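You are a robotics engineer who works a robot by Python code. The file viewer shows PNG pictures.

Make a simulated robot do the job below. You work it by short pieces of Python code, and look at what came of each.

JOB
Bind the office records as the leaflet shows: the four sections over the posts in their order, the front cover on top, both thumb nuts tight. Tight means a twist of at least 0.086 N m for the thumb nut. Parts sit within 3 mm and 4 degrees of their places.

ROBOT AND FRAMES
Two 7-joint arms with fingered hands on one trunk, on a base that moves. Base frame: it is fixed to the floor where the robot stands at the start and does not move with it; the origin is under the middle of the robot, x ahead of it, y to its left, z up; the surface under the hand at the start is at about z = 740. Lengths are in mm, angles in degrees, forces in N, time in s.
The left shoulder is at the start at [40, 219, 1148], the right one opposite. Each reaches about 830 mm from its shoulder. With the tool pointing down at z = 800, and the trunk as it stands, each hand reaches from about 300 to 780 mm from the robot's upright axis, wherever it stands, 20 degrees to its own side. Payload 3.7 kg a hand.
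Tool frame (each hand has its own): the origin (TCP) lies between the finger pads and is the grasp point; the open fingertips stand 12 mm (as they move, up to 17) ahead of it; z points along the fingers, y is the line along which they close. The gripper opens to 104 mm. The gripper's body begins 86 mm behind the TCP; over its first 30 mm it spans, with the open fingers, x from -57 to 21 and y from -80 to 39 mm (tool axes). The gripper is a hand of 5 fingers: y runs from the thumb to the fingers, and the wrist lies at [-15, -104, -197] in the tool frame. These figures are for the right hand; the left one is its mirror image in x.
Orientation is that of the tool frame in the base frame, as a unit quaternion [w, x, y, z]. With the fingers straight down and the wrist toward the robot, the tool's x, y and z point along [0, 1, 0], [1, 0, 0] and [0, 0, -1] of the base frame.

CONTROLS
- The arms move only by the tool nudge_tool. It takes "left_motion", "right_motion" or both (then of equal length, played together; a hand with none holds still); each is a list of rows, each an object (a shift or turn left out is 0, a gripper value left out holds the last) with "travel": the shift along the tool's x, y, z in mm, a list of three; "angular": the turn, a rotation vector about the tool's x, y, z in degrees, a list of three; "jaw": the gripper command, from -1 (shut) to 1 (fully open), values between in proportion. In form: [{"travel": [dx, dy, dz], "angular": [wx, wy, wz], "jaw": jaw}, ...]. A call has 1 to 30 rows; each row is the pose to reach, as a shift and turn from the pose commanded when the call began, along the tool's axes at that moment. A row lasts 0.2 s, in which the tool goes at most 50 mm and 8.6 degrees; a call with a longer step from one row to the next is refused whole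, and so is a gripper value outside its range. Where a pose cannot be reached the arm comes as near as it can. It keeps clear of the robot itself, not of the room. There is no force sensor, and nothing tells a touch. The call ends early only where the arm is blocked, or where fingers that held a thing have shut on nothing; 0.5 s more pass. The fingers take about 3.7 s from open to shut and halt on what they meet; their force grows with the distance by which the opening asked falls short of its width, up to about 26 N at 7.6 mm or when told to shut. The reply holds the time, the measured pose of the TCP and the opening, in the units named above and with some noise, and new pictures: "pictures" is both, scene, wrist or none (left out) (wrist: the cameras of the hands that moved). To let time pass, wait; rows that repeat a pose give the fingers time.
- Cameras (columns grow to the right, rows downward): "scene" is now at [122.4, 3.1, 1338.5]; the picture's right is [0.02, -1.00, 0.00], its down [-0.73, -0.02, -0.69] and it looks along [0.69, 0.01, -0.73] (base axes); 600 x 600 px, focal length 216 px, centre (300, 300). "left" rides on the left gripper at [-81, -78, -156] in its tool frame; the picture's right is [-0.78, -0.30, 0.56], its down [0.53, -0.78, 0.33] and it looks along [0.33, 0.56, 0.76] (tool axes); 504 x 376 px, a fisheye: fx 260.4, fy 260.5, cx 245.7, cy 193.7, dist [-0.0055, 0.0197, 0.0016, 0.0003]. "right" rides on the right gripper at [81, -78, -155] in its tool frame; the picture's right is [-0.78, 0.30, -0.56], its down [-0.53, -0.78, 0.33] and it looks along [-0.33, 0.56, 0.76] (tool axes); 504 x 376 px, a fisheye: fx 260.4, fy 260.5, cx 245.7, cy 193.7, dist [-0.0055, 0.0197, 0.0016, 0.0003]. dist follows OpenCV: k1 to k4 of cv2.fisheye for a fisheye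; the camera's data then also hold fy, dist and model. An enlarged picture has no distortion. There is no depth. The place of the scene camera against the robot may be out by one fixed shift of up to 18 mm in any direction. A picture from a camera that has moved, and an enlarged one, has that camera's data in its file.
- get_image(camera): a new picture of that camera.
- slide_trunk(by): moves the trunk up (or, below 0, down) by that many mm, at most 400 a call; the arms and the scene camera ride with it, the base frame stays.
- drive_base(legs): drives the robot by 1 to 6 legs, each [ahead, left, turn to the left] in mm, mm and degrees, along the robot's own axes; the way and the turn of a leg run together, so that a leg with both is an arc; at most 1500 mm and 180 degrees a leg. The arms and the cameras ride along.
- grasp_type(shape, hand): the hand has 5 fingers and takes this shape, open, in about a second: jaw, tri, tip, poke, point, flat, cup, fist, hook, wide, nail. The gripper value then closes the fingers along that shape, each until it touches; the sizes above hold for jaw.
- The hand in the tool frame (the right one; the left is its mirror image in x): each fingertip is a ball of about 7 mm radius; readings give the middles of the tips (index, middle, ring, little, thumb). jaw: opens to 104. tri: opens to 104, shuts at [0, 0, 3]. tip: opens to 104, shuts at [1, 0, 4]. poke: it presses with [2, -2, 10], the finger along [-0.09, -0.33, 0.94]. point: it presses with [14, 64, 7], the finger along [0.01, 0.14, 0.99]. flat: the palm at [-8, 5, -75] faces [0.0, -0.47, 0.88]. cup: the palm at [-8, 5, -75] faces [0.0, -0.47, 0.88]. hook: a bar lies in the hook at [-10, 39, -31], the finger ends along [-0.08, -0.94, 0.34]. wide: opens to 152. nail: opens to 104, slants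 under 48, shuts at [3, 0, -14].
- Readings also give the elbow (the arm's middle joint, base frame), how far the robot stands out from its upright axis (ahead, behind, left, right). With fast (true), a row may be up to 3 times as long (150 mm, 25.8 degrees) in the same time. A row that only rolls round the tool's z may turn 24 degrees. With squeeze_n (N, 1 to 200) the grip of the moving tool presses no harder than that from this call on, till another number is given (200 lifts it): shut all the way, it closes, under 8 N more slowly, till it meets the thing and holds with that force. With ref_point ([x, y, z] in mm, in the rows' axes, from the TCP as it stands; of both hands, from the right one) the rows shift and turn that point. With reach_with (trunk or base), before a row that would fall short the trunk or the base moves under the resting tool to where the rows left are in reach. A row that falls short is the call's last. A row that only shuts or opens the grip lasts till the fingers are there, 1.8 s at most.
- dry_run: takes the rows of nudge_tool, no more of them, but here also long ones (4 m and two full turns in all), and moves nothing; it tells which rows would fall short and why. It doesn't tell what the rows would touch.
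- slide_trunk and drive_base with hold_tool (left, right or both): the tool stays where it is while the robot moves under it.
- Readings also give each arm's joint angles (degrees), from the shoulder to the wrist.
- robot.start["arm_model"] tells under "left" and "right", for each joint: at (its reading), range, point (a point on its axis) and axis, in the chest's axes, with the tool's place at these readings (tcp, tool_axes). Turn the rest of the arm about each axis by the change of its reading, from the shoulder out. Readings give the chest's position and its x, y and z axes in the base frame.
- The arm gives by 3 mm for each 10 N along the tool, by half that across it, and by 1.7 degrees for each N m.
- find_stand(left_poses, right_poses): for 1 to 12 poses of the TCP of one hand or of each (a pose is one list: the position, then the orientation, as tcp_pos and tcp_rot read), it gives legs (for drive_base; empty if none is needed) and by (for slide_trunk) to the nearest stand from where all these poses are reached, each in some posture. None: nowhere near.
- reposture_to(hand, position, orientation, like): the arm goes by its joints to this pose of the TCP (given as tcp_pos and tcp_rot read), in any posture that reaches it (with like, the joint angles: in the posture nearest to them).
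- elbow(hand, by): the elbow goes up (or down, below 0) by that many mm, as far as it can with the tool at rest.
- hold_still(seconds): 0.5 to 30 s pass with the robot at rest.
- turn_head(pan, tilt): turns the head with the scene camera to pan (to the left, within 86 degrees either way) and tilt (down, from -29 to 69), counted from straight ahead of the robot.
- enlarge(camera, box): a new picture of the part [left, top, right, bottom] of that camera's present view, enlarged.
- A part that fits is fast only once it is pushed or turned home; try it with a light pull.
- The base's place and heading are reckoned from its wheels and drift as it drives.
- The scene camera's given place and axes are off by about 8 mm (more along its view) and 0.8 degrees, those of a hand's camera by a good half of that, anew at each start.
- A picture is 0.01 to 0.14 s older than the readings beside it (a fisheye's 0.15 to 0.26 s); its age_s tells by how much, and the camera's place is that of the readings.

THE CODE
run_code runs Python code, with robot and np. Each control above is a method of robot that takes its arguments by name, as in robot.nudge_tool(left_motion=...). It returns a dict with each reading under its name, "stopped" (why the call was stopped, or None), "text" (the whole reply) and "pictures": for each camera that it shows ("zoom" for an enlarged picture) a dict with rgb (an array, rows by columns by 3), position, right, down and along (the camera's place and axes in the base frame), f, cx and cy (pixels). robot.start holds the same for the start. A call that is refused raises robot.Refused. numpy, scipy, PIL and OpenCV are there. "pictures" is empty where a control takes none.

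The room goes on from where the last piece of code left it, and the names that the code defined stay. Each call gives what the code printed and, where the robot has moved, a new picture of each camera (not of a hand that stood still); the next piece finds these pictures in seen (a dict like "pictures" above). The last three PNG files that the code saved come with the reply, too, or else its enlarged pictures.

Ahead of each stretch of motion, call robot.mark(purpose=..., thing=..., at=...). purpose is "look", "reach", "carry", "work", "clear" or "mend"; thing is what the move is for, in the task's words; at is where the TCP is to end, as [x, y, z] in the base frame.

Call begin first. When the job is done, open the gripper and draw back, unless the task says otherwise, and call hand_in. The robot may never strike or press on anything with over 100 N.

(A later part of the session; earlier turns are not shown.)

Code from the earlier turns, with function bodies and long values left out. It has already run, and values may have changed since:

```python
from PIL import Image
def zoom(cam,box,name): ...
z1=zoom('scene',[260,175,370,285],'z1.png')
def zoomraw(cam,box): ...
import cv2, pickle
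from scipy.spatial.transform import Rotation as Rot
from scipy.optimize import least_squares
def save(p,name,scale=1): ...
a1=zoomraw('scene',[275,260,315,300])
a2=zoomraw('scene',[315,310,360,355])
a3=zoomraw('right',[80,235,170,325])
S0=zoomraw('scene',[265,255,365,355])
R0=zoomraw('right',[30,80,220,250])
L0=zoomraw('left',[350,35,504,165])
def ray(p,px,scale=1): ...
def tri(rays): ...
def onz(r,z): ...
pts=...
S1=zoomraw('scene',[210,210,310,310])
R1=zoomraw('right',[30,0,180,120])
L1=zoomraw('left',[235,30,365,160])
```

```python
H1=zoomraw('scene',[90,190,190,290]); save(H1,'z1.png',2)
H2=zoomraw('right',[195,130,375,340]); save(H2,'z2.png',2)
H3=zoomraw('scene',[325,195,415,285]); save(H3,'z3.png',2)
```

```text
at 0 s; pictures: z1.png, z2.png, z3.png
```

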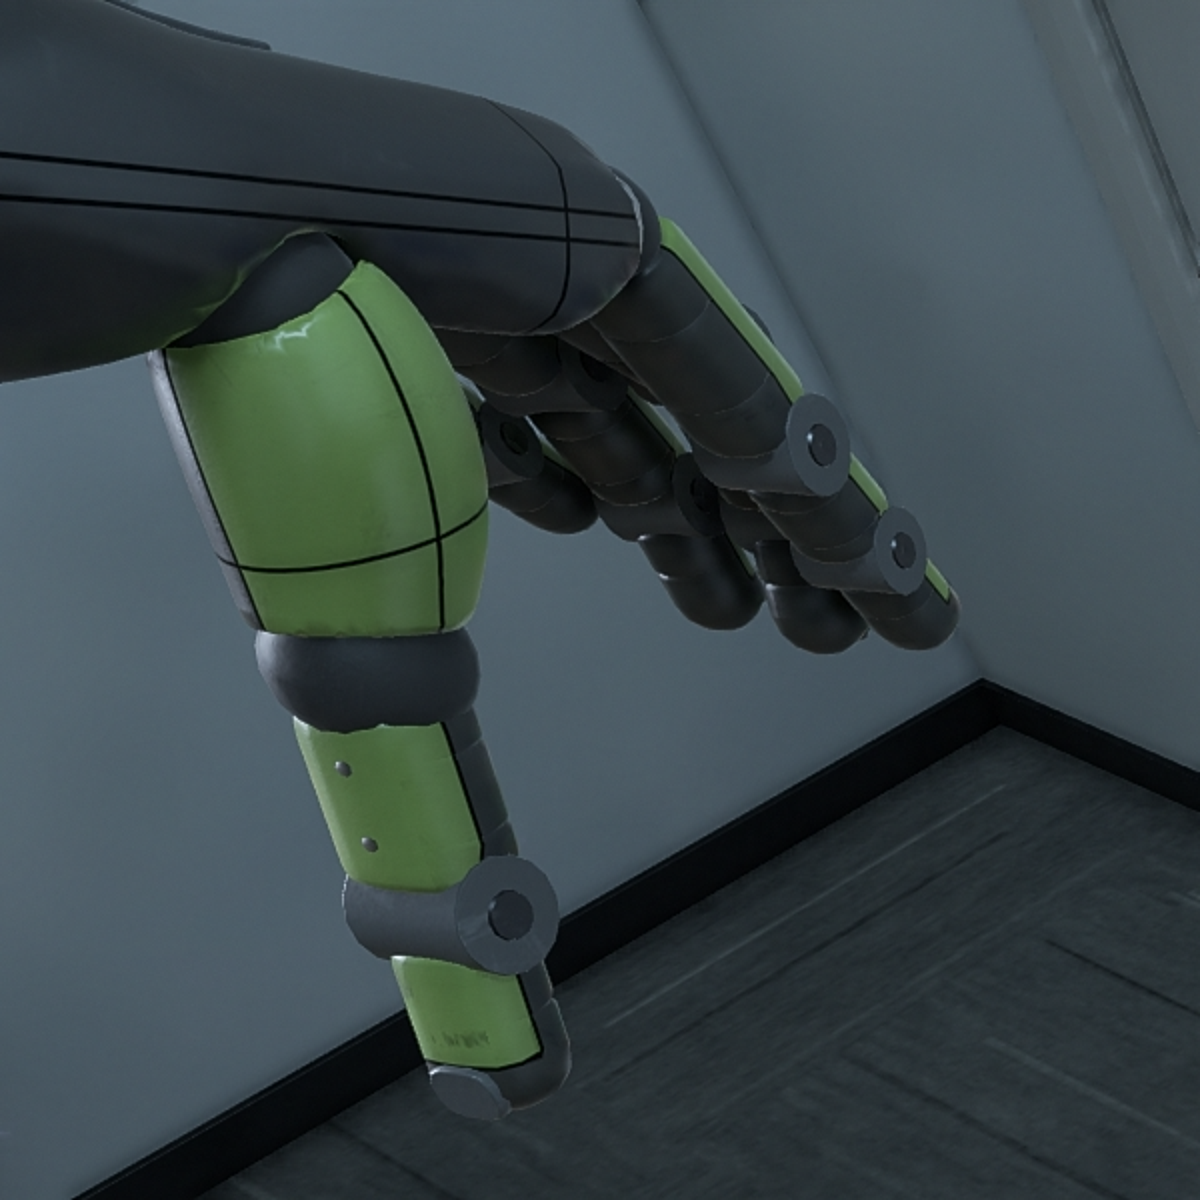

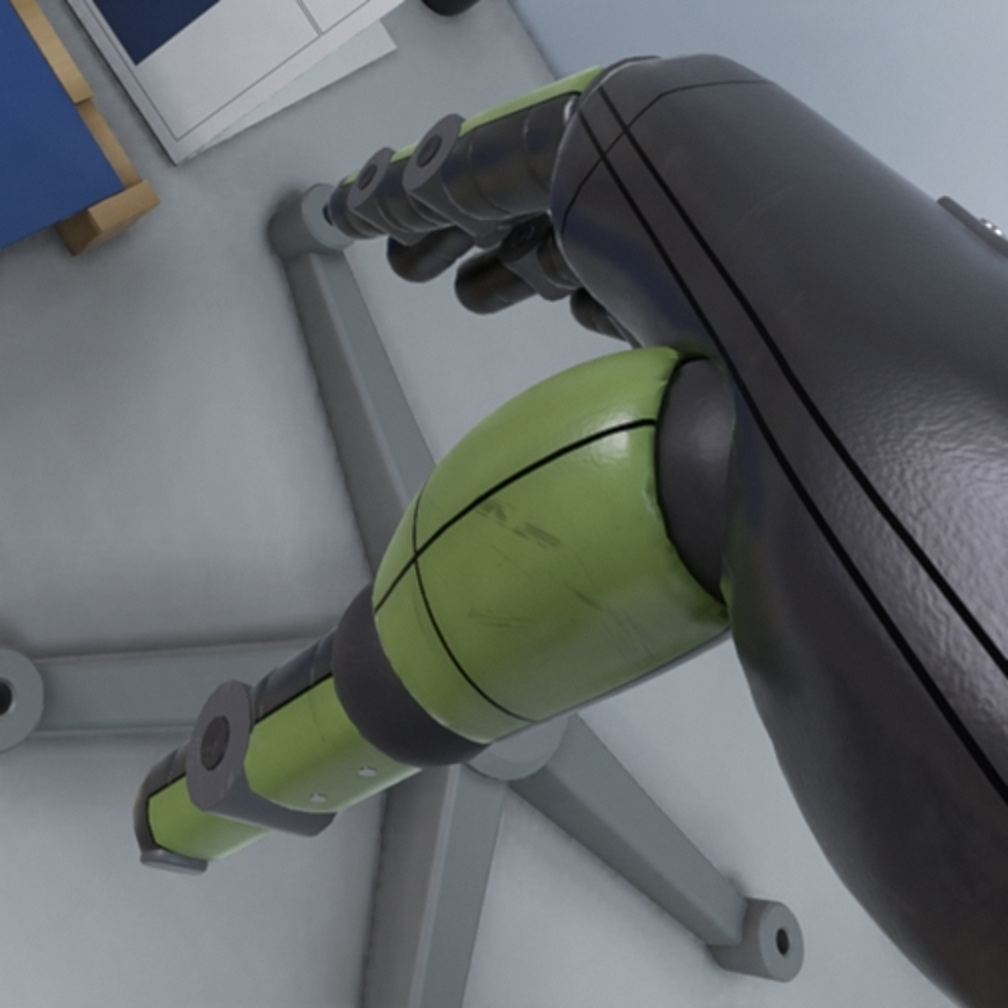

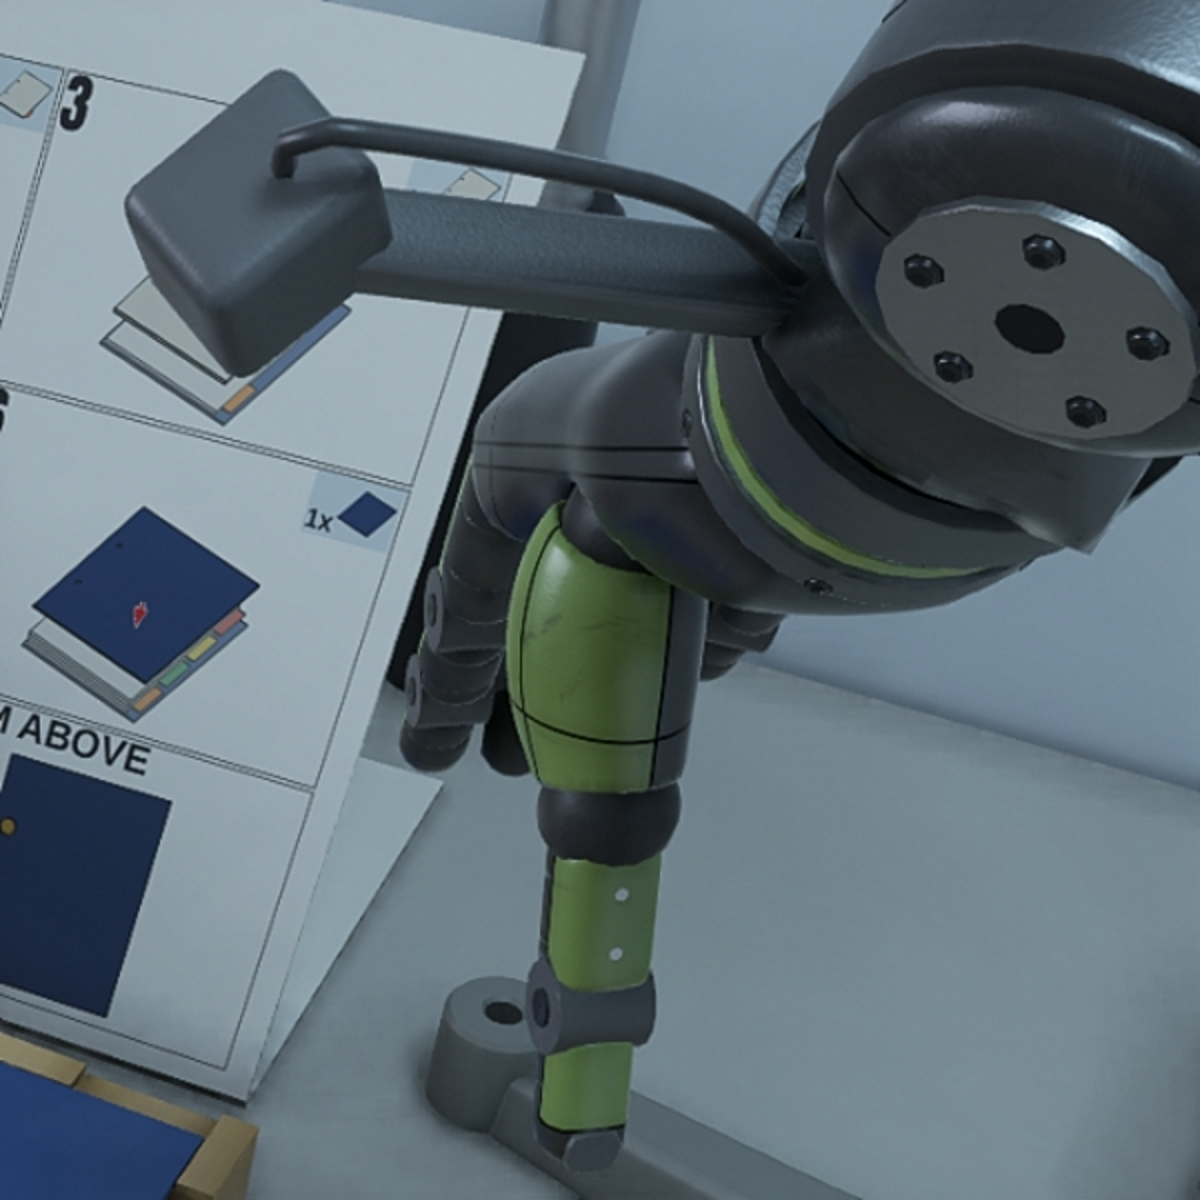

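```python
def camR(p):
    M=np.array([p['right'],p['down'],p['along']],float).T
    U,_,Vt=np.linalg.svd(M); return U@Vt
def nrm(p,px,scale=1):
    o,d=ray(p,px,scale); c=camR(p).T@d; return c/np.linalg.norm(c)
pts2={'gTR':((686,567),(483,492),(675,503)),'gTRb':((696,558),(502,493),(677,491)),'gTL':((138,361),None,(70,706)),'gBR':((736,943),(520,820),(785,788)),
'rTR':((761,502),(617,503),(676,404)),'rTL':((220,307),None,(82,624)),'rBR':((800,877),(615,809),(784,702)),
'bTR':((838,390),(748,471),(667,253)),'bTL':((280,202),None,(61,513)),'bBR':((872,816),(704,802),(793,613)),
'oTR':((898,382),(831,520),(674,219)),'oTL':((372,208),(523,24),(106,467)),'oBR':((921,758),(775,787),(780,541)),
'yTR':((962,327),(915,528),(675,133)),'yTL':((442,162),(630,65),(116,393)),'yBR':((975,700),(843,778),(777,466)),
'rackTR':((604,851),(408,681),(663,812)),'rackTL':((268,707),(202,359),(298,876)),'rackBR':((623,953),(425,765),(692,858)),
'rackTRb':((634,820),(461,680),(658,756))}
obs=[]
for k,v in pts.items():
    for ci,(p,px) in enumerate(zip((S0,R0,L0),v)):
        if px: obs.append((k,ci,nrm(p,px,2)))
for k,v in pts2.items():
    if k=='rackTR': v=(v[0],v[1],None)
    for ci,(p,px) in enumerate(zip((S1,R1,L1),v)):
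        if px: obs.append((k,ci,nrm(p,px,2)))
cams=[(np.array(p['position']),camR(p)) for p in (S0,R0,L0)]
names=list(pts)+list(pts2)
X0=np.array([tri([(cams[c][0],cams[c][1]@d) for kk,c,d in obs if kk==k])[0] for k in names])
def res(x):
    C=x[:18].reshape(3,6);X=dict(zip(names,x[18:].reshape(-1,3)))
    r=[]
    cc=[(cams[i][0]+cams[i][1]@C[i,:3],cams[i][1]@Rot.from_rotvec(np.radians(C[i,3:])).as_matrix()) for i in range(3)]
    for k,c,d in obs:
        q=cc[c][1].T@(X[k]-cc[c][0]); r+=list((q/np.linalg.norm(q)-d)/0.0007)
    for i,(a,b) in enumerate([(8,.6),(3,.35),(3,.35)]): r+=list(C[i,:3]/a)+list(C[i,3:]/b)
    zc=np.mean([X[k][2] for k in ('cNL','cFL','cFR','cNR')])
    r+=[(X[k][2]-zc)/0.3 for k in ('cNL','cFL','cFR','cNR')]
    for c in 'grboy': r.append((X[c+'TR'][2]-X[c+'TL'][2])/0.4)
    r.append((X['rackBR'][2]-740)/5)
    return np.array(r)
sol=least_squares(res,np.r_[np.zeros(18),X0.ravel()],loss='soft_l1')
print(sol.cost, sol.x[:18].reshape(3,6))
X=dict(zip(names,sol.x[18:].reshape(-1,3)))
vv=(X['cFL']-X['cNL']+X['cFR']-X['cNR']);vv[2]=0;vv/=np.linalg.norm(vv);uu=np.cross(vv,[0,0,1])
print('heading',np.degrees(np.arctan2(vv[1],vv[0])))
O=X['cNL'].copy();O[2]=X['rackBR'][2];print(O)
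for k in names: d=X[k]-O; print(k,X[k],np.array([d@uu,d@vv,d[2]]))
```

```text
68.85206439167665 [[ 1.39  9.97  4.34 -0.22  0.13 -0.13]
 [-2.66  0.77  1.72 -0.15 -0.03 -0.13]
 [-2.08 -2.29 -3.95  0.16 -0.13 -0.03]]
heading -29.29688205810328
[636.8  107.88 740.32]
cNL [636.8  107.88 773.31] [ 0.  0. 33.]
cFL [825.91   2.2  773.23] [ -0.38 216.63  32.92]
cFR [ 743.83 -142.25  773.27] [165.76 215.73  32.95]
cNR [555.25 -36.   773.15] [165.38  -0.72  32.83]
postN_base [688.8   61.03 772.55] [15.41 68.27 32.24]
postF_base [759.12  21.27 773.14] [ 15.67 149.05  32.82]
postN_top [688.39  61.84 800.56] [14.9  67.52 60.24]
postF_top [759.02  22.36 800.77] [ 14.78 148.43  60.46]
nut1 [531.4  -83.61 763.88] [218.57   1.79  23.57]
stripFR [ 498.03 -178.28  752.8 ] [317.46  19.01  12.48]
stripNR [ 471.24 -163.5   751.48] [317.68 -11.59  11.17]
frameNL [632.47 124.49 771.8 ] [-12.37 -11.9   31.49]
frameNLbot [633.77 123.05 741.39] [-11.75 -10.07   1.08]
chairN [ 538.66 -185.39  776.11] [303.78  57.91  35.8 ]
chairF [ 798.25 -236.82  779.24] [221.6  309.47  38.93]
leafR [ 791.38 -163.75  747.5 ] [161.25 267.73   7.19]
gTR [718.91 124.51 894.28] [-54.68  63.46 153.97]
gTRb [722.59 122.01 894.63] [-54.31  67.9  154.32]
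gTL [821.64 307.95 894.23] [-264.93   63.3   153.91]
gBR [720.26 124.79 744.89] [-55.58  64.51   4.57]
rTR [749.76 106.68 894.78] [-54.23  99.1  154.47]
rTL [852.8  290.29 894.72] [-264.78   99.11  154.41]
rBR [751.75 106.59 745.23] [-55.13 100.88   4.92]
bTR [782.1   85.96 912.28] [-51.99 137.44 171.97]
bTL [887.09 274.7  912.29] [-267.97  136.65  171.98]
bBR [781.34  85.07 747.91] [-50.84 137.21   7.6 ]
oTR [813.54  71.3  895.01] [-54.59 172.03 154.7 ]
oTL [916.53 254.5  895.02] [-264.75  172.21  154.71]
oBR [815.83  70.73 745.6 ] [-55.21 174.31   5.28]
yTR [844.4   53.42 895.25] [-54.1  207.69 154.93]
yTL [948.23 236.89 895.22] [-264.9   208.47  154.9 ]
yBR [848.45  53.14 745.44] [-55.83 211.37   5.12]
rackTR [720.64 162.41 785.17] [-88.59  46.43  44.86]
rackTL [789.02 283.97 784.78] [-228.05   46.58   44.47]
rackBR [720.46 162.52 740.32] [-88.59  46.22   0.  ]
rackTRb [735.43 155.05 783.97] [-89.4   62.93  43.65]
at 0 s; pictures: none, as the robot has not moved
```

```python
AM=robot.start['arm_model']
def fk(q,side='right',full=False):
    m=AM[side];R=np.eye(3);t=np.zeros(3);P=[];A=[]
    for i in range(7):
        a=np.array(m['axis'][i]);a=a/np.linalg.norm(a);p=np.array(m['point'][i])
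        P.append(R@p+t);A.append(R@a)
        Ri=Rot.from_rotvec(a*np.radians(q[i]-m['at'][i])).as_matrix()
        t=R@(p-Ri@p)+t;R=R@Ri
    pos=R@np.array(m['tcp'])+t;Rt=R@np.array(m['tool_axes']).T
    return (pos,Rt,np.array(P),np.array(A)) if full else (pos,Rt)
LIM=np.array(AM['right']['range'])
def ik(pos,Rt,q0,side='right',it=60,null=0.15):
    q=np.array(q0,float)
    for k in range(it):
        p,R,P,A=fk(q,side,True)
        e=np.r_[(pos-p)/300,Rot.from_matrix(Rt@R.T).as_rotvec()]
        J=np.vstack([np.cross(A,p-P).T/300,A.T])
        Ji=J.T@np.linalg.inv(J@J.T+1e-3*np.eye(6))
        s=(q-LIM.mean(1))/(np.diff(LIM)[:,0]/2)
        dq=Ji@e+((np.eye(7)-np.linalg.pinv(J)@J)@(-null*s**5) if k<it-6 else 0)
        dq=np.degrees(dq);n=np.abs(dq).max()
        if n>15:dq*=15/n
        q=np.clip(q+dq,LIM[:,0]+1,LIM[:,1]-1)
    p,R=fk(q,side)
    return q,np.linalg.norm(p-pos),np.degrees(np.linalg.norm(Rot.from_matrix(Rt@R.T).as_rotvec()))
def Rz(a): return Rot.from_euler('z',a,degrees=True).as_matrix()
def Rx(a): return Rot.from_euler('x',a,degrees=True).as_matrix()
def Ry(a): return Rot.from_euler('y',a,degrees=True).as_matrix()
# table frame: x=u,y=v,z=w
Rg=np.array([[-1,0,0],[0,1,0],[0,0,-1]],float).T
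Rp=np.array([[0,1,0],[0,0,-1],[-1,0,0]],float).T
keys={'grG':([-160,66,142],Rg),'grY':([-160,210,142],Rg),'liftY':([-60,210,300],Rg),'liftG':([-60,66,300],Rg),'pre':([139,108,110],Rp),'place':([139,108,58],Ry(-8)@Rp),'back':([185,108,70],Ry(-8)@Rp)}
def evalstand(su,sv,hd,dz,verbose=False):
    Rc=Rz(90+hd);pc=np.array([su,sv,1147-740+dz]);q=np.array(AM['right']['at']);out=[]
    for k,(p,R) in keys.items():
        q,e,er=ik(Rc.T@(np.array(p)-pc),Rc.T@R,q)
        mg=np.minimum(q-LIM[:,0],LIM[:,1]-q).min();out.append(mg if e<2 else -e)
        if verbose: print(k,q,round(e,1),round(mg))
    return np.round(out)
for su in (-200,-120,-50):
  for sv in (-330,-400):
    for hd in (0,20):
      for dz in (0,-100):
        print(su,sv,hd,dz,evalstand(su,sv,hd,dz))
print('robot now',(-O)@uu,(-O)@vv)
```

```text
-200 -330 0 0 [17. 37. 34. 10. 31. 33. 26.]
-200 -330 0 -100 [16. 36. 30. 20. 29. 32. 23.]
-200 -330 20 0 [  2.  29.  24. -26.   1.   2.  -3.]
-200 -330 20 -100 [-3. 27. 19.  8. 23. 24. 24.]
-200 -400 0 0 [28. 41. 37. 24. 21. 25. 17.]
-200 -400 0 -100 [30. 39. 33. 28. 20. 24. 17.]
-200 -400 20 0 [14. 37. 30.  9.  7. 36. 23.]
-200 -400 20 -100 [13. 33. 24. 14. 13. 17. 17.]
-120 -330 0 0 [23. 33. 33. 16. 37. 43. 35.]
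-120 -330 0 -100 [27. 33. 30. 26. 31. 41. 33.]
-120 -330 20 0 [13. 29. 25.  1.  5.  9.  7.]
-120 -330 20 -100 [12. 28. 21. 13. 23. 26. 25.]
-120 -400 0 0 [27. 27. 35. 30. 32. 34. 29.]
-120 -400 0 -100 [29. 28. 32. 28. 31. 32. 26.]
-120 -400 20 0 [21. 35. 29. 13.  8. 28. 36.]
-120 -400 20 -100 [23. 32. 25. 18. 15. 22. 20.]
-50 -330 0 0 [21. 20. 32. 25. 42. 50. 43.]
-50 -330 0 -100 [21. 20. 30. 27. 37. 46. 41.]
-50 -330 20 0 [18. 29. 26. 10.  9. 20. 13.]
-50 -330 20 -100 [24. 29. 23. 19. 23. 29. 26.]
-50 -400 0 0 [23. 14. 32. 31. 41. 41. 36.]
-50 -400 0 -100 [22. 14. 29. 29. 39. 39. 33.]
-50 -400 20 0 [21. 35. 29. 21. 16. 38. 46.]
-50 -400 20 -100 [24. 32. 26. 21. 19. 29. 24.]
robot now 405.68667343195926 -502.56354266696087
at 0 s; pictures: none, as the robot has not moved
```

```python
def yawrange(su,sv,hd,dz,p):
    Rc=Rz(90+hd);pc=np.array([su,sv,1147-740+dz]);out={}
    for sg in (1,-1):
        q=np.array(AM['right']['at'])
        for a in range(0,241,15):
            q,e,er=ik(Rc.T@(np.array(p)-pc),Rc.T@Rz(sg*a)@Rg,q,it=30)
            mg=np.minimum(q-LIM[:,0],LIM[:,1]-q).min()
            if e>2 or er>1 or mg<6: break
            out[sg*a]=round(mg)
    return min(out),max(out)
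for su,sv,hd in ((-110,-370,0),(-60,-370,0),(-60,-340,0),(-20,-370,10),(30,-370,15),(-60,-370,8)):
    print(su,sv,hd,evalstand(su,sv,hd,0),[yawrange(su,sv,hd,0,p) for p in ([15,68,65],[15,148,65],[219,2,20])])
evalstand(-70,-360,0,0,True)
```

```text
-110 -370 0 [25. 28. 34. 25. 38. 39. 32.] [(-75, 225), (-105, 150), (-60, 210)]
-60 -370 0 [24. 19. 33. 30. 44. 44. 38.] [(-75, 225), (-105, 150), (-45, 210)]
-60 -340 0 [23. 22. 33. 25. 42. 48. 41.] [(-60, 225), (-90, 180), (-45, 225)]
-20 -370 10 [23. 26. 31. 28. 37. 54. 47.] [(-60, 240), (-90, 180), (-45, 240)]
30 -370 15 [22. 24. 29. 27. 36. 48. 50.] [(-60, 240), (-90, 180), (-30, 240)]
-60 -370 8 [23. 31. 31. 24. 36. 49. 41.] [(-30, 225), (-90, 180), (-60, 225)]
grG [ 84.8    2.56 -97.97 102.08  46.98 -90.63 102.34] 0.0 24
grY [ 79.83  -1.02 -88.55  69.48  44.36 -76.84  75.42] 0.0 22
liftY [100.92  16.24 -88.89  84.48  65.62 -81.7   69.78] 0.0 33
liftG [114.52  21.22 -97.29 116.42  74.39 -84.8   96.64] 0.0 28
pre [ 41.45  55.9  -53.06  79.55 120.41 -70.44  92.35] 0.0 44
place [ 36.5   51.29 -47.77  78.05 106.51 -71.16  95.42] 0.0 44
back [ 35.25  53.26 -42.13  73.87 107.47 -77.46  90.79] 0.0 38
at 0 s; pictures: none, as the robot has not moved
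```

```python
x,e=tri([ray(z1,(593,131)),ray(L0,(402,206),2)]);d=x-O;print('leaflet top right',d@uu,d@vv,d[2],e)
su,sv,hd=-40,-365,6
goal=O+su*uu+sv*vv;st=robot.start['robot x, y, heading']
th=np.radians(-29.3+hd-st[2]);D=goal[:2]-np.array(st[:2])
V=np.array([[np.sin(th),-(1-np.cos(th))],[1-np.cos(th),np.sin(th)]])/th
leg=np.linalg.solve(V,D);print(goal,leg,np.degrees(th))
if d@vv>330:
    robot.mark(purpose='reach',thing='orange section',at=list(O-160*uu+174*vv+[0,0,142]))
    last=robot.drive_base(legs=[[float(leg[0]),float(leg[1]),float(np.degrees(th))]])
    print(last['text'])
```

```text
leaflet top right 152.57059256519963 409.9599701581015 273.85705064783315 [10.028735980832993, 10.028735980833254]
[338.06 321.37 740.32] [268.48 388.82] -23.2
time: 3.5
left_tcp_pos: [871.5, 431.1, 1087.9]
left_tcp_rot: [0.0, 0.832, 0.555, -0.002]
left_grip_width: 103.6
left_shape: jaw
left_fingertips: [[-6.7, 57.9, 3.3], [11.2, 59.3, 3.5], [27.7, 59.6, -0.4], [43.1, 57.3, -20.1], [-0.1, -58.9, 2.0]]
left_joint angles: [71.2, 61.8, -36.9, 118.7, 70.0, -101.4, 43.3]
left_elbow: [712.1, 708.0, 1114.4]
right_tcp_pos: [800.3, -24.1, 993.4]
right_tcp_rot: [-0.001, 0.832, 0.554, 0.0]
right_grip_width: 103.8
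right_shape: jaw
right_fingertips: [[6.2, 57.8, 2.9], [-11.0, 59.5, 4.5], [-28.1, 59.0, 0.1], [-43.0, 56.3, -18.9], [0.0, -58.9, 2.1]]
right_joint angles: [81.2, 38.9, -69.8, 101.1, 54.2, -85.9, 57.1]
right_elbow: [457.8, -155.2, 1116.2]
trunk travel left (down, up): [-385.0, 86.0]
robot x, y, heading: [341.3, 332.1, -22.4]
stands out: [636.0, 353.0, 572.0, 476.0]
chest position: [343.7, 331.1, 1147.6]
chest axes: [[0.9235, -0.3837, -0.0022], [0.3837, 0.9235, -0.0007], [0.0023, -0.0002, 1.0]]
head pan, tilt: [1.3, 46.6]
at 3 s; pictures: scene, right, left
```

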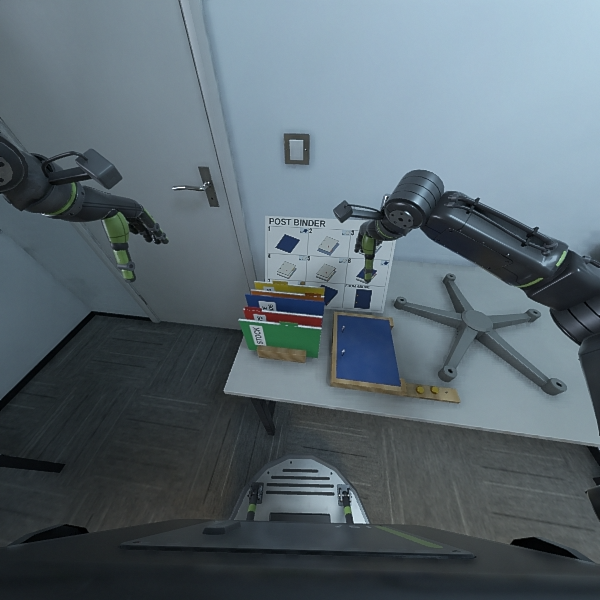

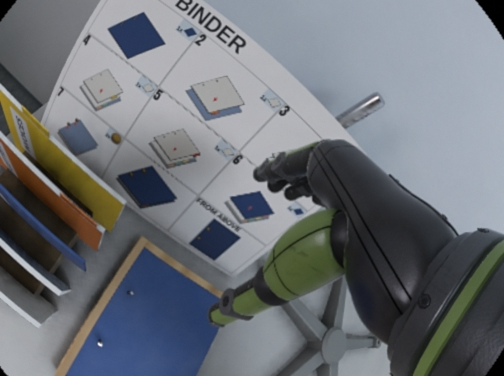

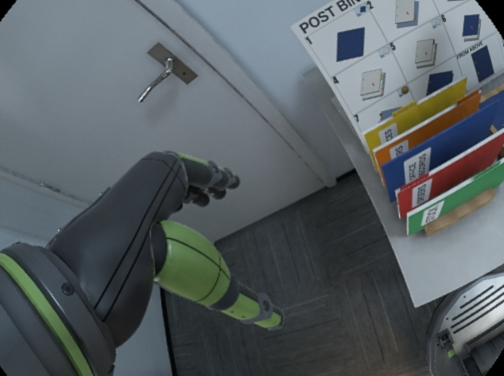

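```python
p=zoomraw('right',[40,100,130,170]); save(p,'z1.png',2)
S2=zoomraw('scene',[232,270,332,370]); save(S2,'z2.png',2)
S3=zoomraw('scene',[320,302,420,402]); save(S3,'z3.png',2)
np.set_printoptions(precision=4,suppress=True)
for i in range(3):
    r=robot.get_image(camera='right'); p=r['pictures']['right']; print(p['position'],p['right'],p['along'],r.get('right_tcp_pos'),r.get('right_tcp_rot'),r.get('time'))
print(r.keys())
for p in (S2,S3,seen['scene']): print(p['position'],p['right'],p['along'])
np.set_printoptions(precision=2,suppress=True)
```

```text
[ 760.5   78.7 1150.2] [-0.0222 -0.8304  0.5567] [ 0.3822 -0.5216 -0.7628] None None None
[ 760.5   78.7 1150.2] [-0.0222 -0.8304  0.5567] [ 0.3822 -0.5216 -0.7628] None None None
[ 760.5   78.7 1150.2] [-0.0222 -0.8304  0.5567] [ 0.3822 -0.5216 -0.7628] None None None
dict_keys(['stopped', 'text', 'taken', 'pictures'])
[ 455.8  287.2 1338.5] [-0.3631 -0.9318  0.0007] [ 0.6385 -0.2494 -0.7281]
[ 455.8  287.2 1338.5] [-0.3631 -0.9318  0.0007] [ 0.6385 -0.2494 -0.7281]
[ 455.8  287.2 1338.5] [-0.3631 -0.9318  0.0007] [ 0.6385 -0.2494 -0.7281]
at 3 s; pictures: z1.png, z2.png, z3.png
```

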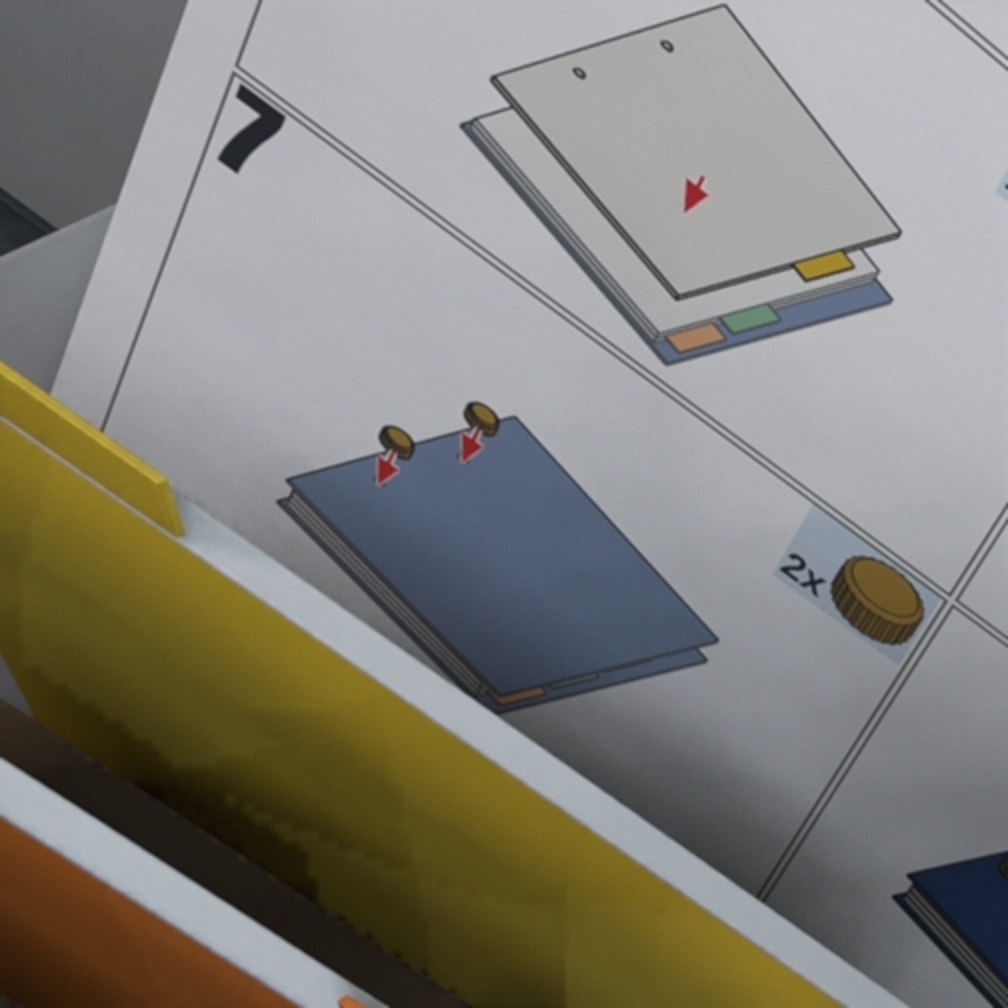

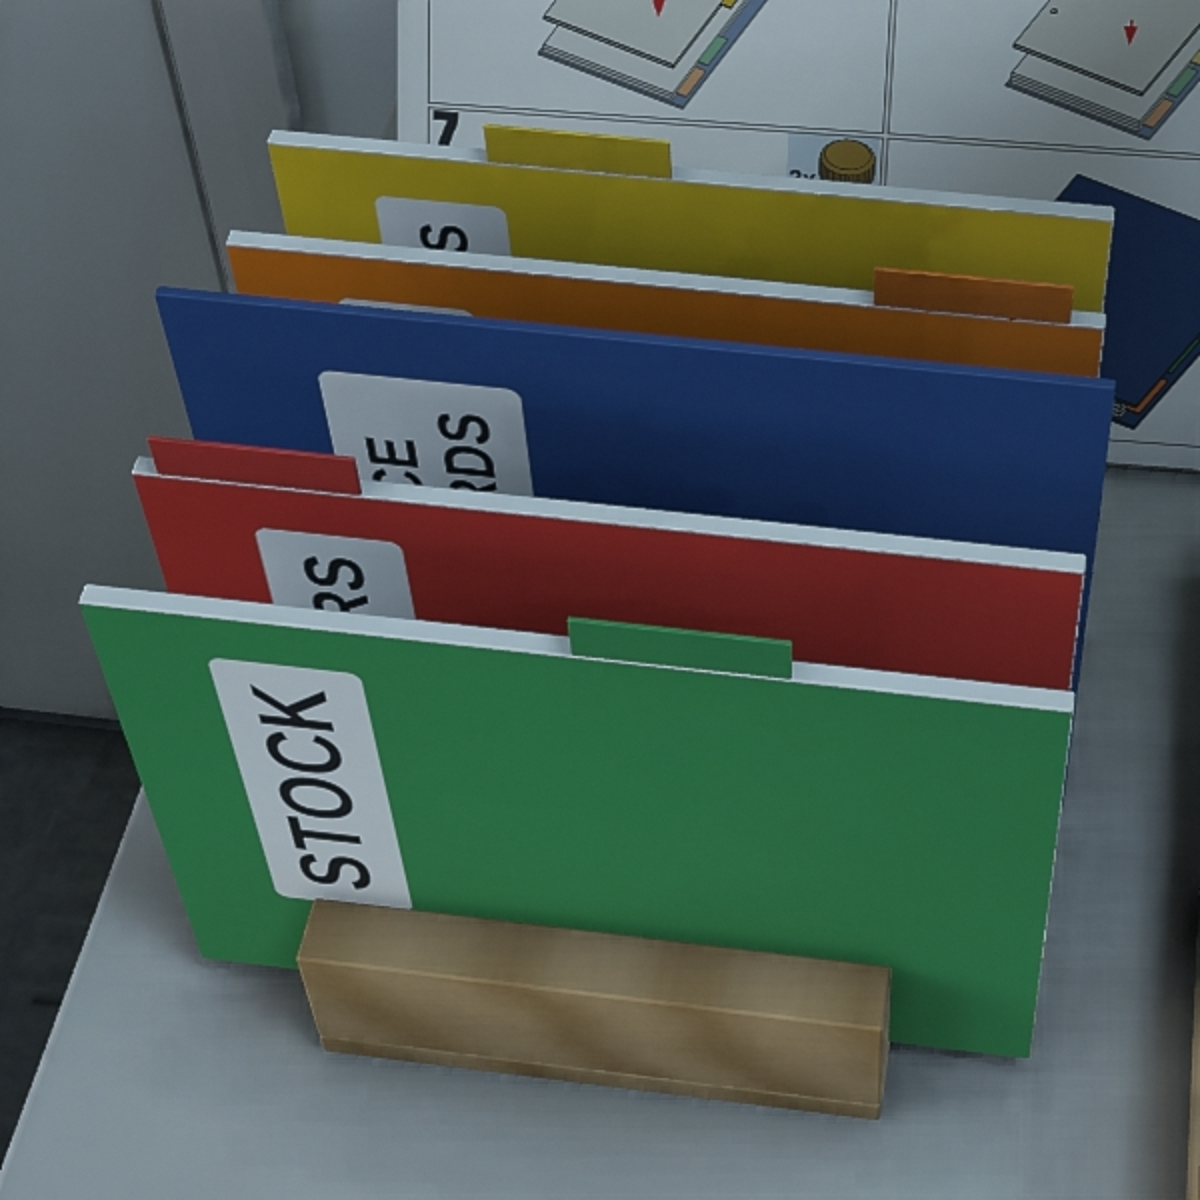

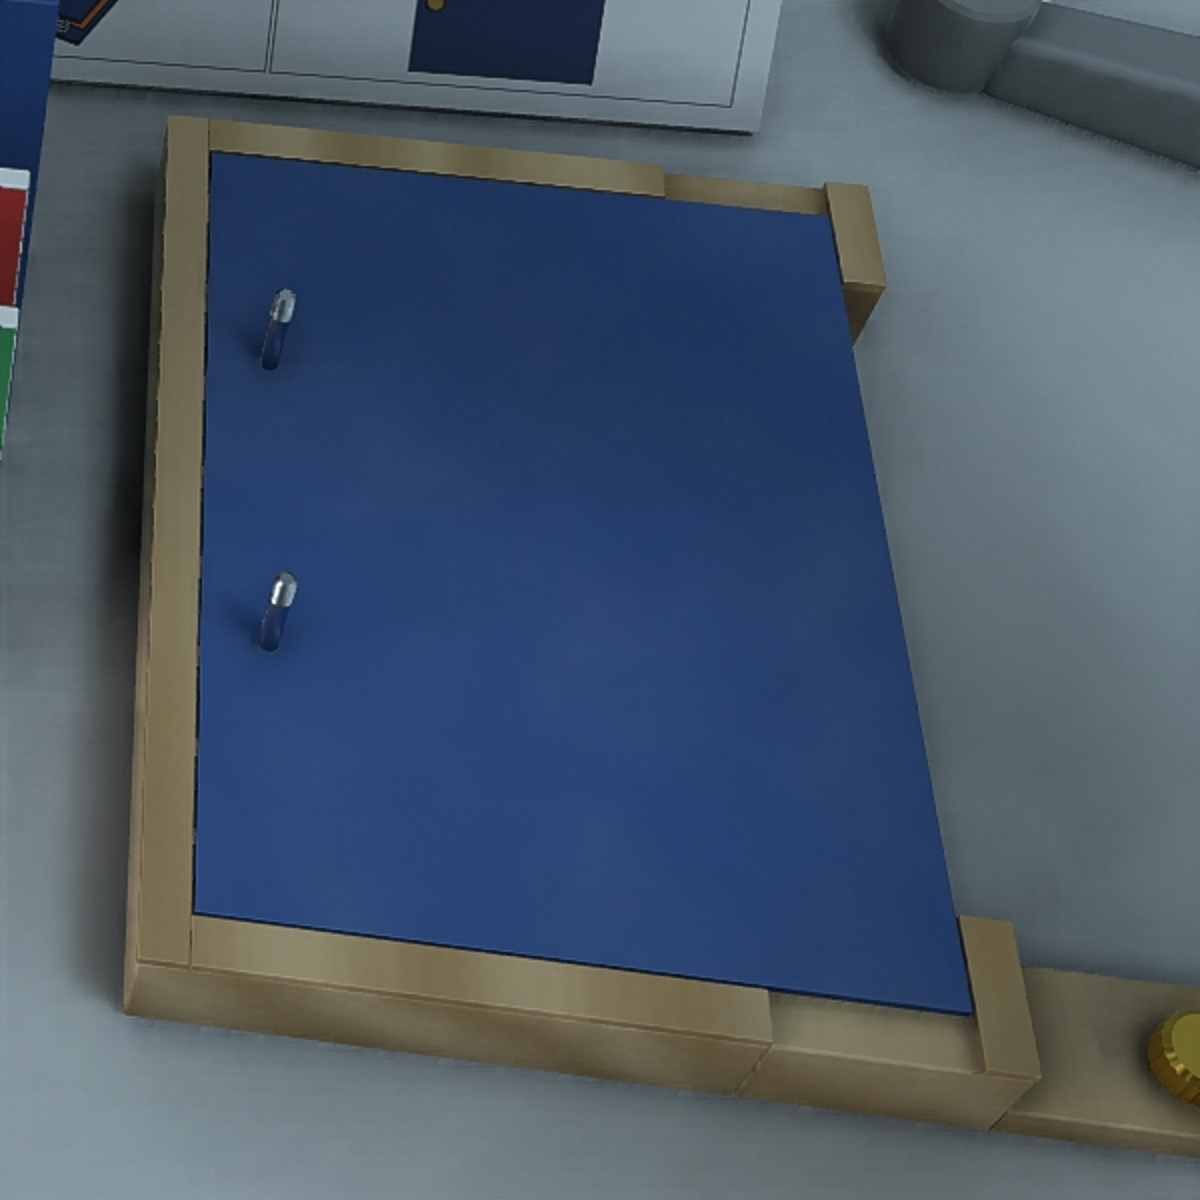

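```python
R2=zoomraw('right',[20,180,170,330]); save(R2,'z1.png',2)
R3=zoomraw('right',[80,225,240,376]); save(R3,'z2.png',2)
L2=zoomraw('left',[350,90,480,245]); save(L2,'z3.png',2)
```

```text
at 3 s; pictures: z1.png, z2.png, z3.png
```

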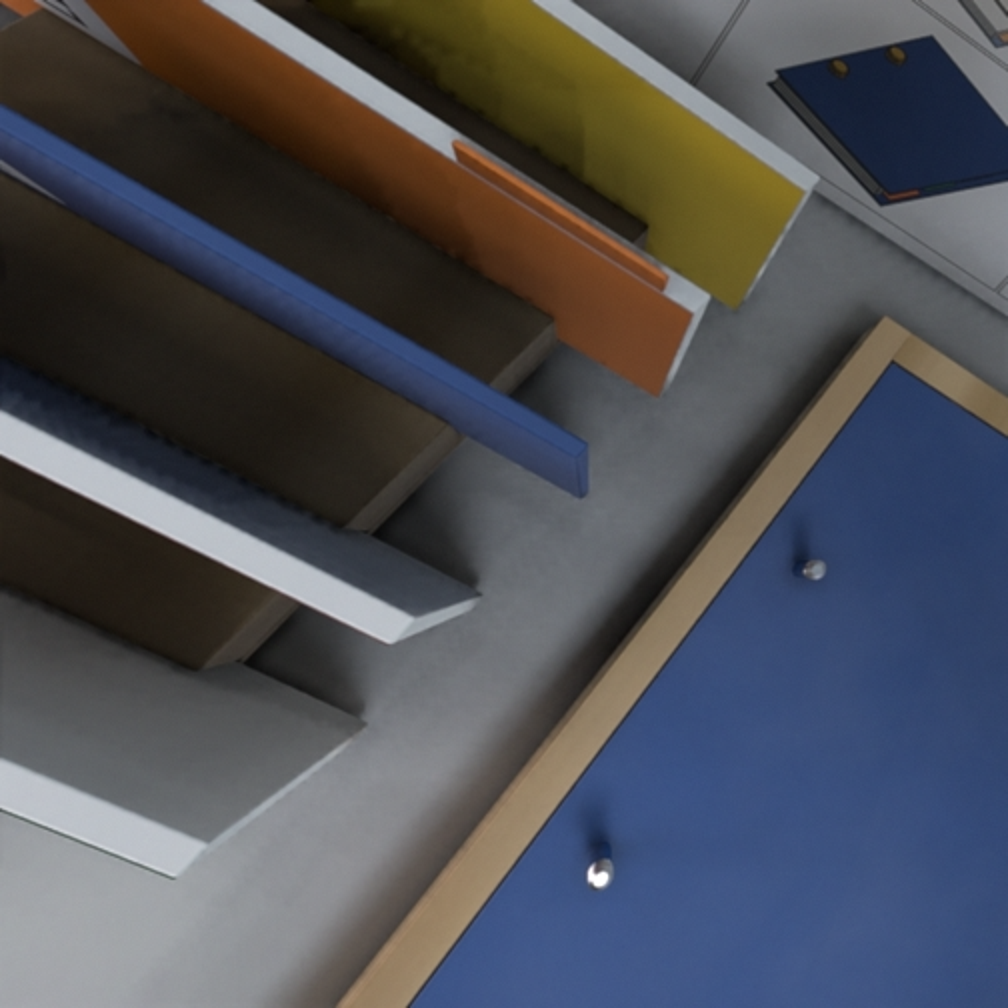

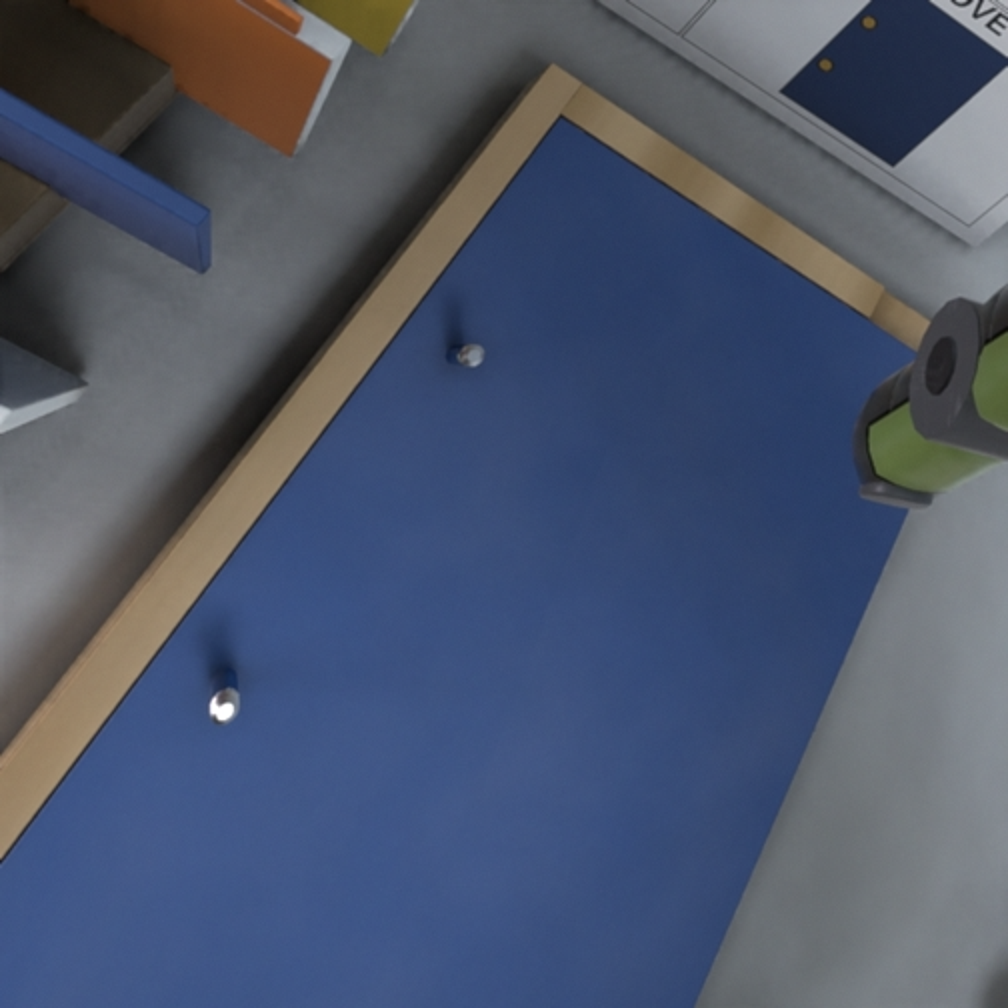

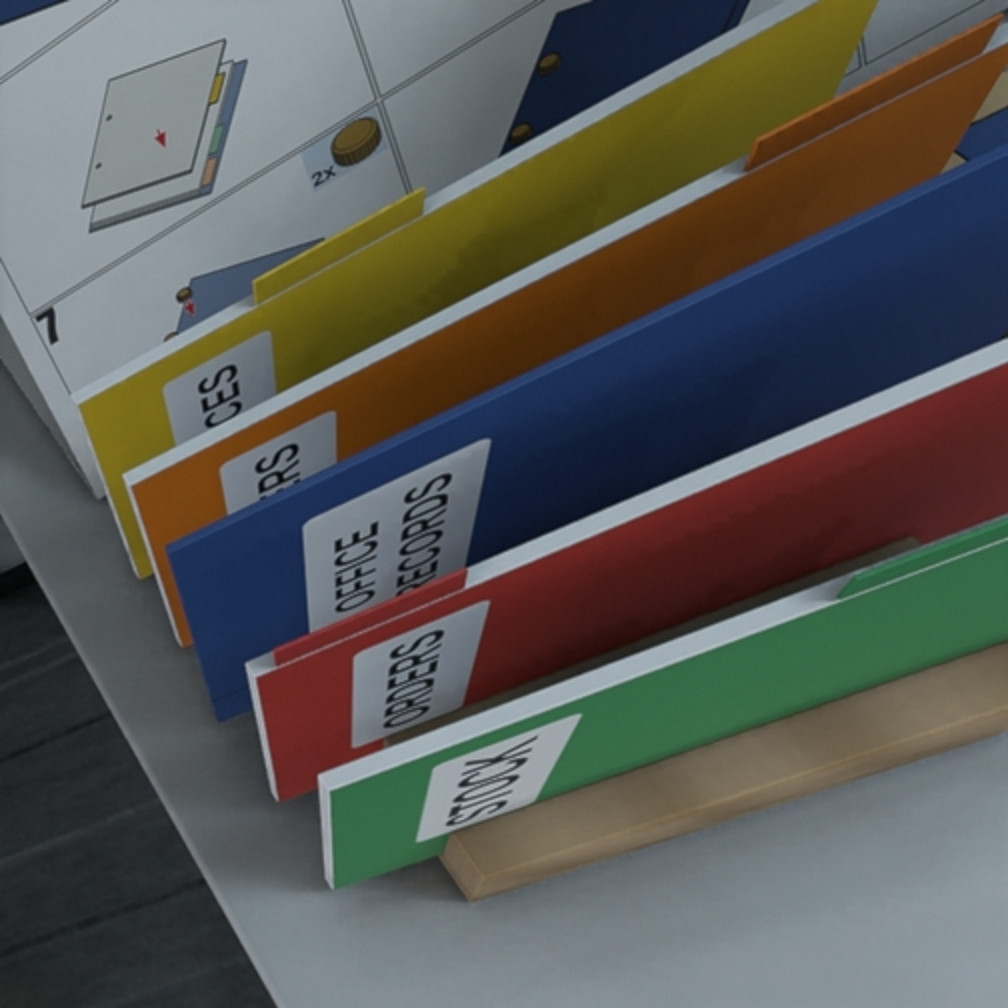

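```python
shots={}  # id -> (cam, epoch, pos, R)
OBS=[]
def addobs(sid,cam,ep,p,d,scale=2):
    shots[sid]=(cam,ep,np.array(p['position'],float),camR(p))
    for k,px in d.items(): OBS.append((k,sid,nrm(p,px,scale)))
for ci,(pa,pb) in enumerate(((S0,S1),(R0,R1),(L0,L1))):
    addobs('a%d'%ci,ci,0,pa,{k:v[ci] for k,v in pts.items() if v[ci]})
    addobs('a%d'%ci,ci,0,pb,{k:v[ci] for k,v in pts2.items() if v[ci] and not(k=='rackTR' and ci==2)})
addobs('b0',0,1,S2,{'gTL':(80,603),'gTR':(1070,712),'gTRb':(1073,693),'gBR':(1029,1057),'gBL':(200,958),'rTL':(132,474),'rTR':(1083,574),'bTL':(156,296),'bTR':(1114,389),'oTL':(226,245),'oTR':(1103,329),'yTL':(268,143),'yTR':(1112,221),'rackTR':(884,1028),'rackTL':(296,958),'rackBR':(879,1118),'rackTRb':(891,968),'rackBL':(323,1050)})
addobs('b0',0,1,S3,{'cNL':(195,912),'cFL':(212,152),'cFR':(828,215),'cNR':(971,1009),'postN_base':(269,642),'postF_base':(269,361),'postN_top':(286,581),'postF_top':(286,295),'frameNL':(137,960),'frameNLbot':(123,1013),'frameFL':(168,115),'leafR':(757,132)})
addobs('b1',1,1,R2,{'gTR':(175,877),'gTRb':(207,845),'rTR':(392,645),'bTR':(576,459),'oTR':(693,314),'yTR':(806,192),'oBR':(658,396),'yBR':(736,309),'cFL':(893,362),'frameFL':(886,316),'postN_top':(599,877),'postF_top':(815,570)})
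addobs('b1',1,1,R3,{'leafR':(974,246)})
addobs('b2',2,1,L2,{'gTL':(329,793),'rTL':(256,680),'bTL':(170,555),'oTL':(129,487),'yTL':(79,404),'gBL':(335,889),'rackTL':(481,879),'rackBL':(470,902)})
names=sorted({o[0] for o in OBS})
XT={k:np.array([(X[k]-O)@uu,(X[k]-O)@vv,X[k][2]-O[2]]) for k in X}
XT['gBL']=np.array([-265,64,6.]);XT['rackBL']=np.array([-228,46,0.])
CE=np.zeros((3,6));TP=np.array([O[0],O[1],-119.3,O[0],O[1],-119.3,740.]);SE={}
def rv(a): return Rot.from_rotvec(np.radians(a)).as_matrix()
FOBS=[]  # (shot, base-frame point, direction, sigma mm)
def bundle(verbose=True):
    global CE,TP,TO,TR
    names=sorted({o[0] for o in OBS});sids=list(shots)
    ki=np.array([names.index(o[0]) for o in OBS]);si=np.array([sids.index(o[1]) for o in OBS]);Dd=np.array([o[2] for o in OBS])
    def unpack(x): return x[:18].reshape(3,6),x[18:25],x[25:25+6*len(sids)].reshape(-1,6),x[25+6*len(sids):].reshape(-1,3)
    def res(x,ret=False):
        C,T,S,P=unpack(x);Xn=dict(zip(names,P));ps=[];Rs=[];B={}
        for j,s in enumerate(sids):
            c,ep,p,R=shots[s];p=p+R@(C[c,:3]+S[j,:3]);R=R@rv(C[c,3:]+S[j,3:]);B[s]=(p,R)
            Rt=Rz(T[3*ep+2]);o=np.array([T[3*ep],T[3*ep+1],T[6]])
            ps.append(Rt.T@(p-o));Rs.append(Rt.T@R)
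        ps=np.array(ps);Rs=np.array(Rs)
        q=np.einsum('nij,ni->nj',Rs[si],P[ki]-ps[si]);e=(q/np.linalg.norm(q,axis=1)[:,None]-Dd)/0.0007
        if ret: return e
        r=[e.ravel()]
        for s,pb,d,sg in FOBS:
            q=B[s][1].T@(pb-B[s][0]);r.append((q-d*np.linalg.norm(q))/sg)
        for i,(a,b) in enumerate([(8,.6),(3,.35),(3,.35)]): r+=[C[i,:3]/a,C[i,3:]/b]
        r+=[S[:,:3].ravel()/0.5,S[:,3:].ravel()/0.12]
        zc=np.mean([Xn[k][2] for k in ('cNL','cFL','cFR','cNR')])
        r.append([(Xn[k][2]-zc)/0.1 for k in ('cNL','cFL','cFR','cNR','postN_base','postF_base')])
        r.append([(Xn[c+'TR'][2]-Xn[c+'TL'][2])/0.2 for c in 'grboy'])
        r.append(np.r_[Xn['postN_top'][:2]-Xn['postN_base'][:2],Xn['postF_top'][:2]-Xn['postF_base'][:2]]/0.1)
        r.append(np.array([Xn['rackBR'][2]+Xn['rackBL'][2]+Xn['frameNLbot'][2],Xn['cNL'][0],Xn['cNL'][1],Xn['cFL'][0],Xn['cNR'][1],Xn['cFR'][0]-Xn['cNR'][0],Xn['cFR'][1]-Xn['cFL'][1]])/0.1)
        r.append([(T[6]-740)/4]+[(Xn[c+'TR'][0]-Xn[c+'TL'][0]-210)/0.4 for c in 'groy'])
        return np.concatenate(r)
    x0=np.r_[CE.ravel(),TP,np.array([SE.get(s,np.zeros(6)) for s in sids]).ravel(),np.array([XT[k] for k in names]).ravel()]
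    sol=least_squares(res,x0,loss='soft_l1',f_scale=2,max_nfev=40)
    CE,TP,S,P=unpack(sol.x);XT.update(zip(names,P));SE.update(zip(sids,S))
    TO=np.array([TP[3],TP[4],TP[6]]);TR=Rz(TP[5])
    e=np.linalg.norm(res(sol.x,True),axis=1)
    print('cost',sol.cost,'rms',np.sqrt((e**2).mean()),[(OBS[i][:2],round(e[i],1)) for i in np.argsort(-e)[:5]]);print(CE);print(TP)
    if verbose:
        for s in sids: print(s,SE[s])
        for k in names: print(k,XT[k])
bundle()
```

```text
Traceback (most recent call last):
  File "code13", line 55, in <module>
    bundle()
    ~~~~~~^^
  File "code13", line 46, in bundle
    x0=np.r_[CE.ravel(),TP,np.array([SE.get(s,np.zeros(6)) for s in sids]).ravel(),np.array([XT[k] for k in names]).ravel()]
                                                                                             ~~^^^
KeyError: 'frameFL'
at 3 s; pictures: none, as the robot has not moved
```

```python
XT['frameFL']=np.array([-12,228,32.]);bundle()
```

```text
cost 151.1847055630489 rms 1.9262309255635768 [(('frameNL', 'a2'), np.float64(16.8)), (('frameNLbot', 'a2'), np.float64(6.6)), (('cNL', 'a2'), np.float64(4.8)), (('leafR', 'a1'), np.float64(3.7)), (('cNR', 'a2'), np.float64(3.6))]
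[[ 1.8   8.45  3.2  -0.48  0.12  0.05]
 [-3.5  -0.2   1.03 -0.32 -0.07 -0.2 ]
 [-1.17 -3.32 -4.4  -0.13 -0.09  0.14]]
[ 635.72  109.52 -119.42  635.5   109.45 -119.22  738.43]
a0 [-0.16  0.    0.09 -0.   -0.08 -0.06]
a1 [ 0.12  0.49  0.4  -0.03 -0.08 -0.02]
a2 [-0.29  0.1   0.07  0.05 -0.08  0.  ]
b0 [ 0.17  0.03 -0.08 -0.01  0.09  0.06]
b1 [-0.2  -0.5  -0.37 -0.    0.07 -0.01]
b2 [ 0.26 -0.18 -0.17 -0.07  0.07  0.01]
bBR [-50.19 137.     7.9 ]
bTL [-266.42  136.01  173.4 ]
bTR [-50.28 136.64 173.47]
cFL [ -0.04 216.96  32.65]
cFR [166.15 216.93  32.63]
cNL [ 0.04  0.02 32.65]
cNR [166.15  -0.02  32.65]
chairF [222.06 311.    37.38]
chairN [304.81  59.1   35.59]
frameFL [-12.23 229.53  31.56]
frameNL [-12.14 -11.84  31.33]
frameNLbot [-11.52 -10.54  -0.96]
gBL [-262.28   62.73    8.97]
gBR [-53.8   63.75   6.73]
gTL [-263.38   62.63  155.33]
gTR [-53.41  63.26 155.36]
gTRb [-53.12  67.83 155.56]
leafR [161.37 269.54   5.26]
nut1 [219.54   2.26  24.21]
oBR [-53.74 172.93   6.94]
oTL [-263.64  171.61  155.29]
oTR [-53.59 171.89 155.37]
postF_base [ 15.67 148.83  32.66]
postF_top [ 15.6  148.77  60.93]
postN_base [15.69 68.15 32.65]
postN_top [15.62 68.11 60.51]
rBR [-54.33 100.58   5.58]
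rTL [-263.34   98.5   155.41]
rTR [-53.16  99.35 155.38]
rackBL [-227.55   46.12    0.23]
rackBR [-87.73  45.98   0.74]
rackTL [-227.85   46.31   44.57]
rackTR [-87.57  46.17  45.84]
rackTRb [-88.09  62.43  44.94]
stripFR [318.56  20.01  12.46]
stripNR [318.9  -10.51  11.14]
yBR [-53.79 209.09   7.48]
yTL [-263.21  207.59  155.51]
yTR [-53.45 208.24 155.45]
at 3 s; pictures: none, as the robot has not moved
```

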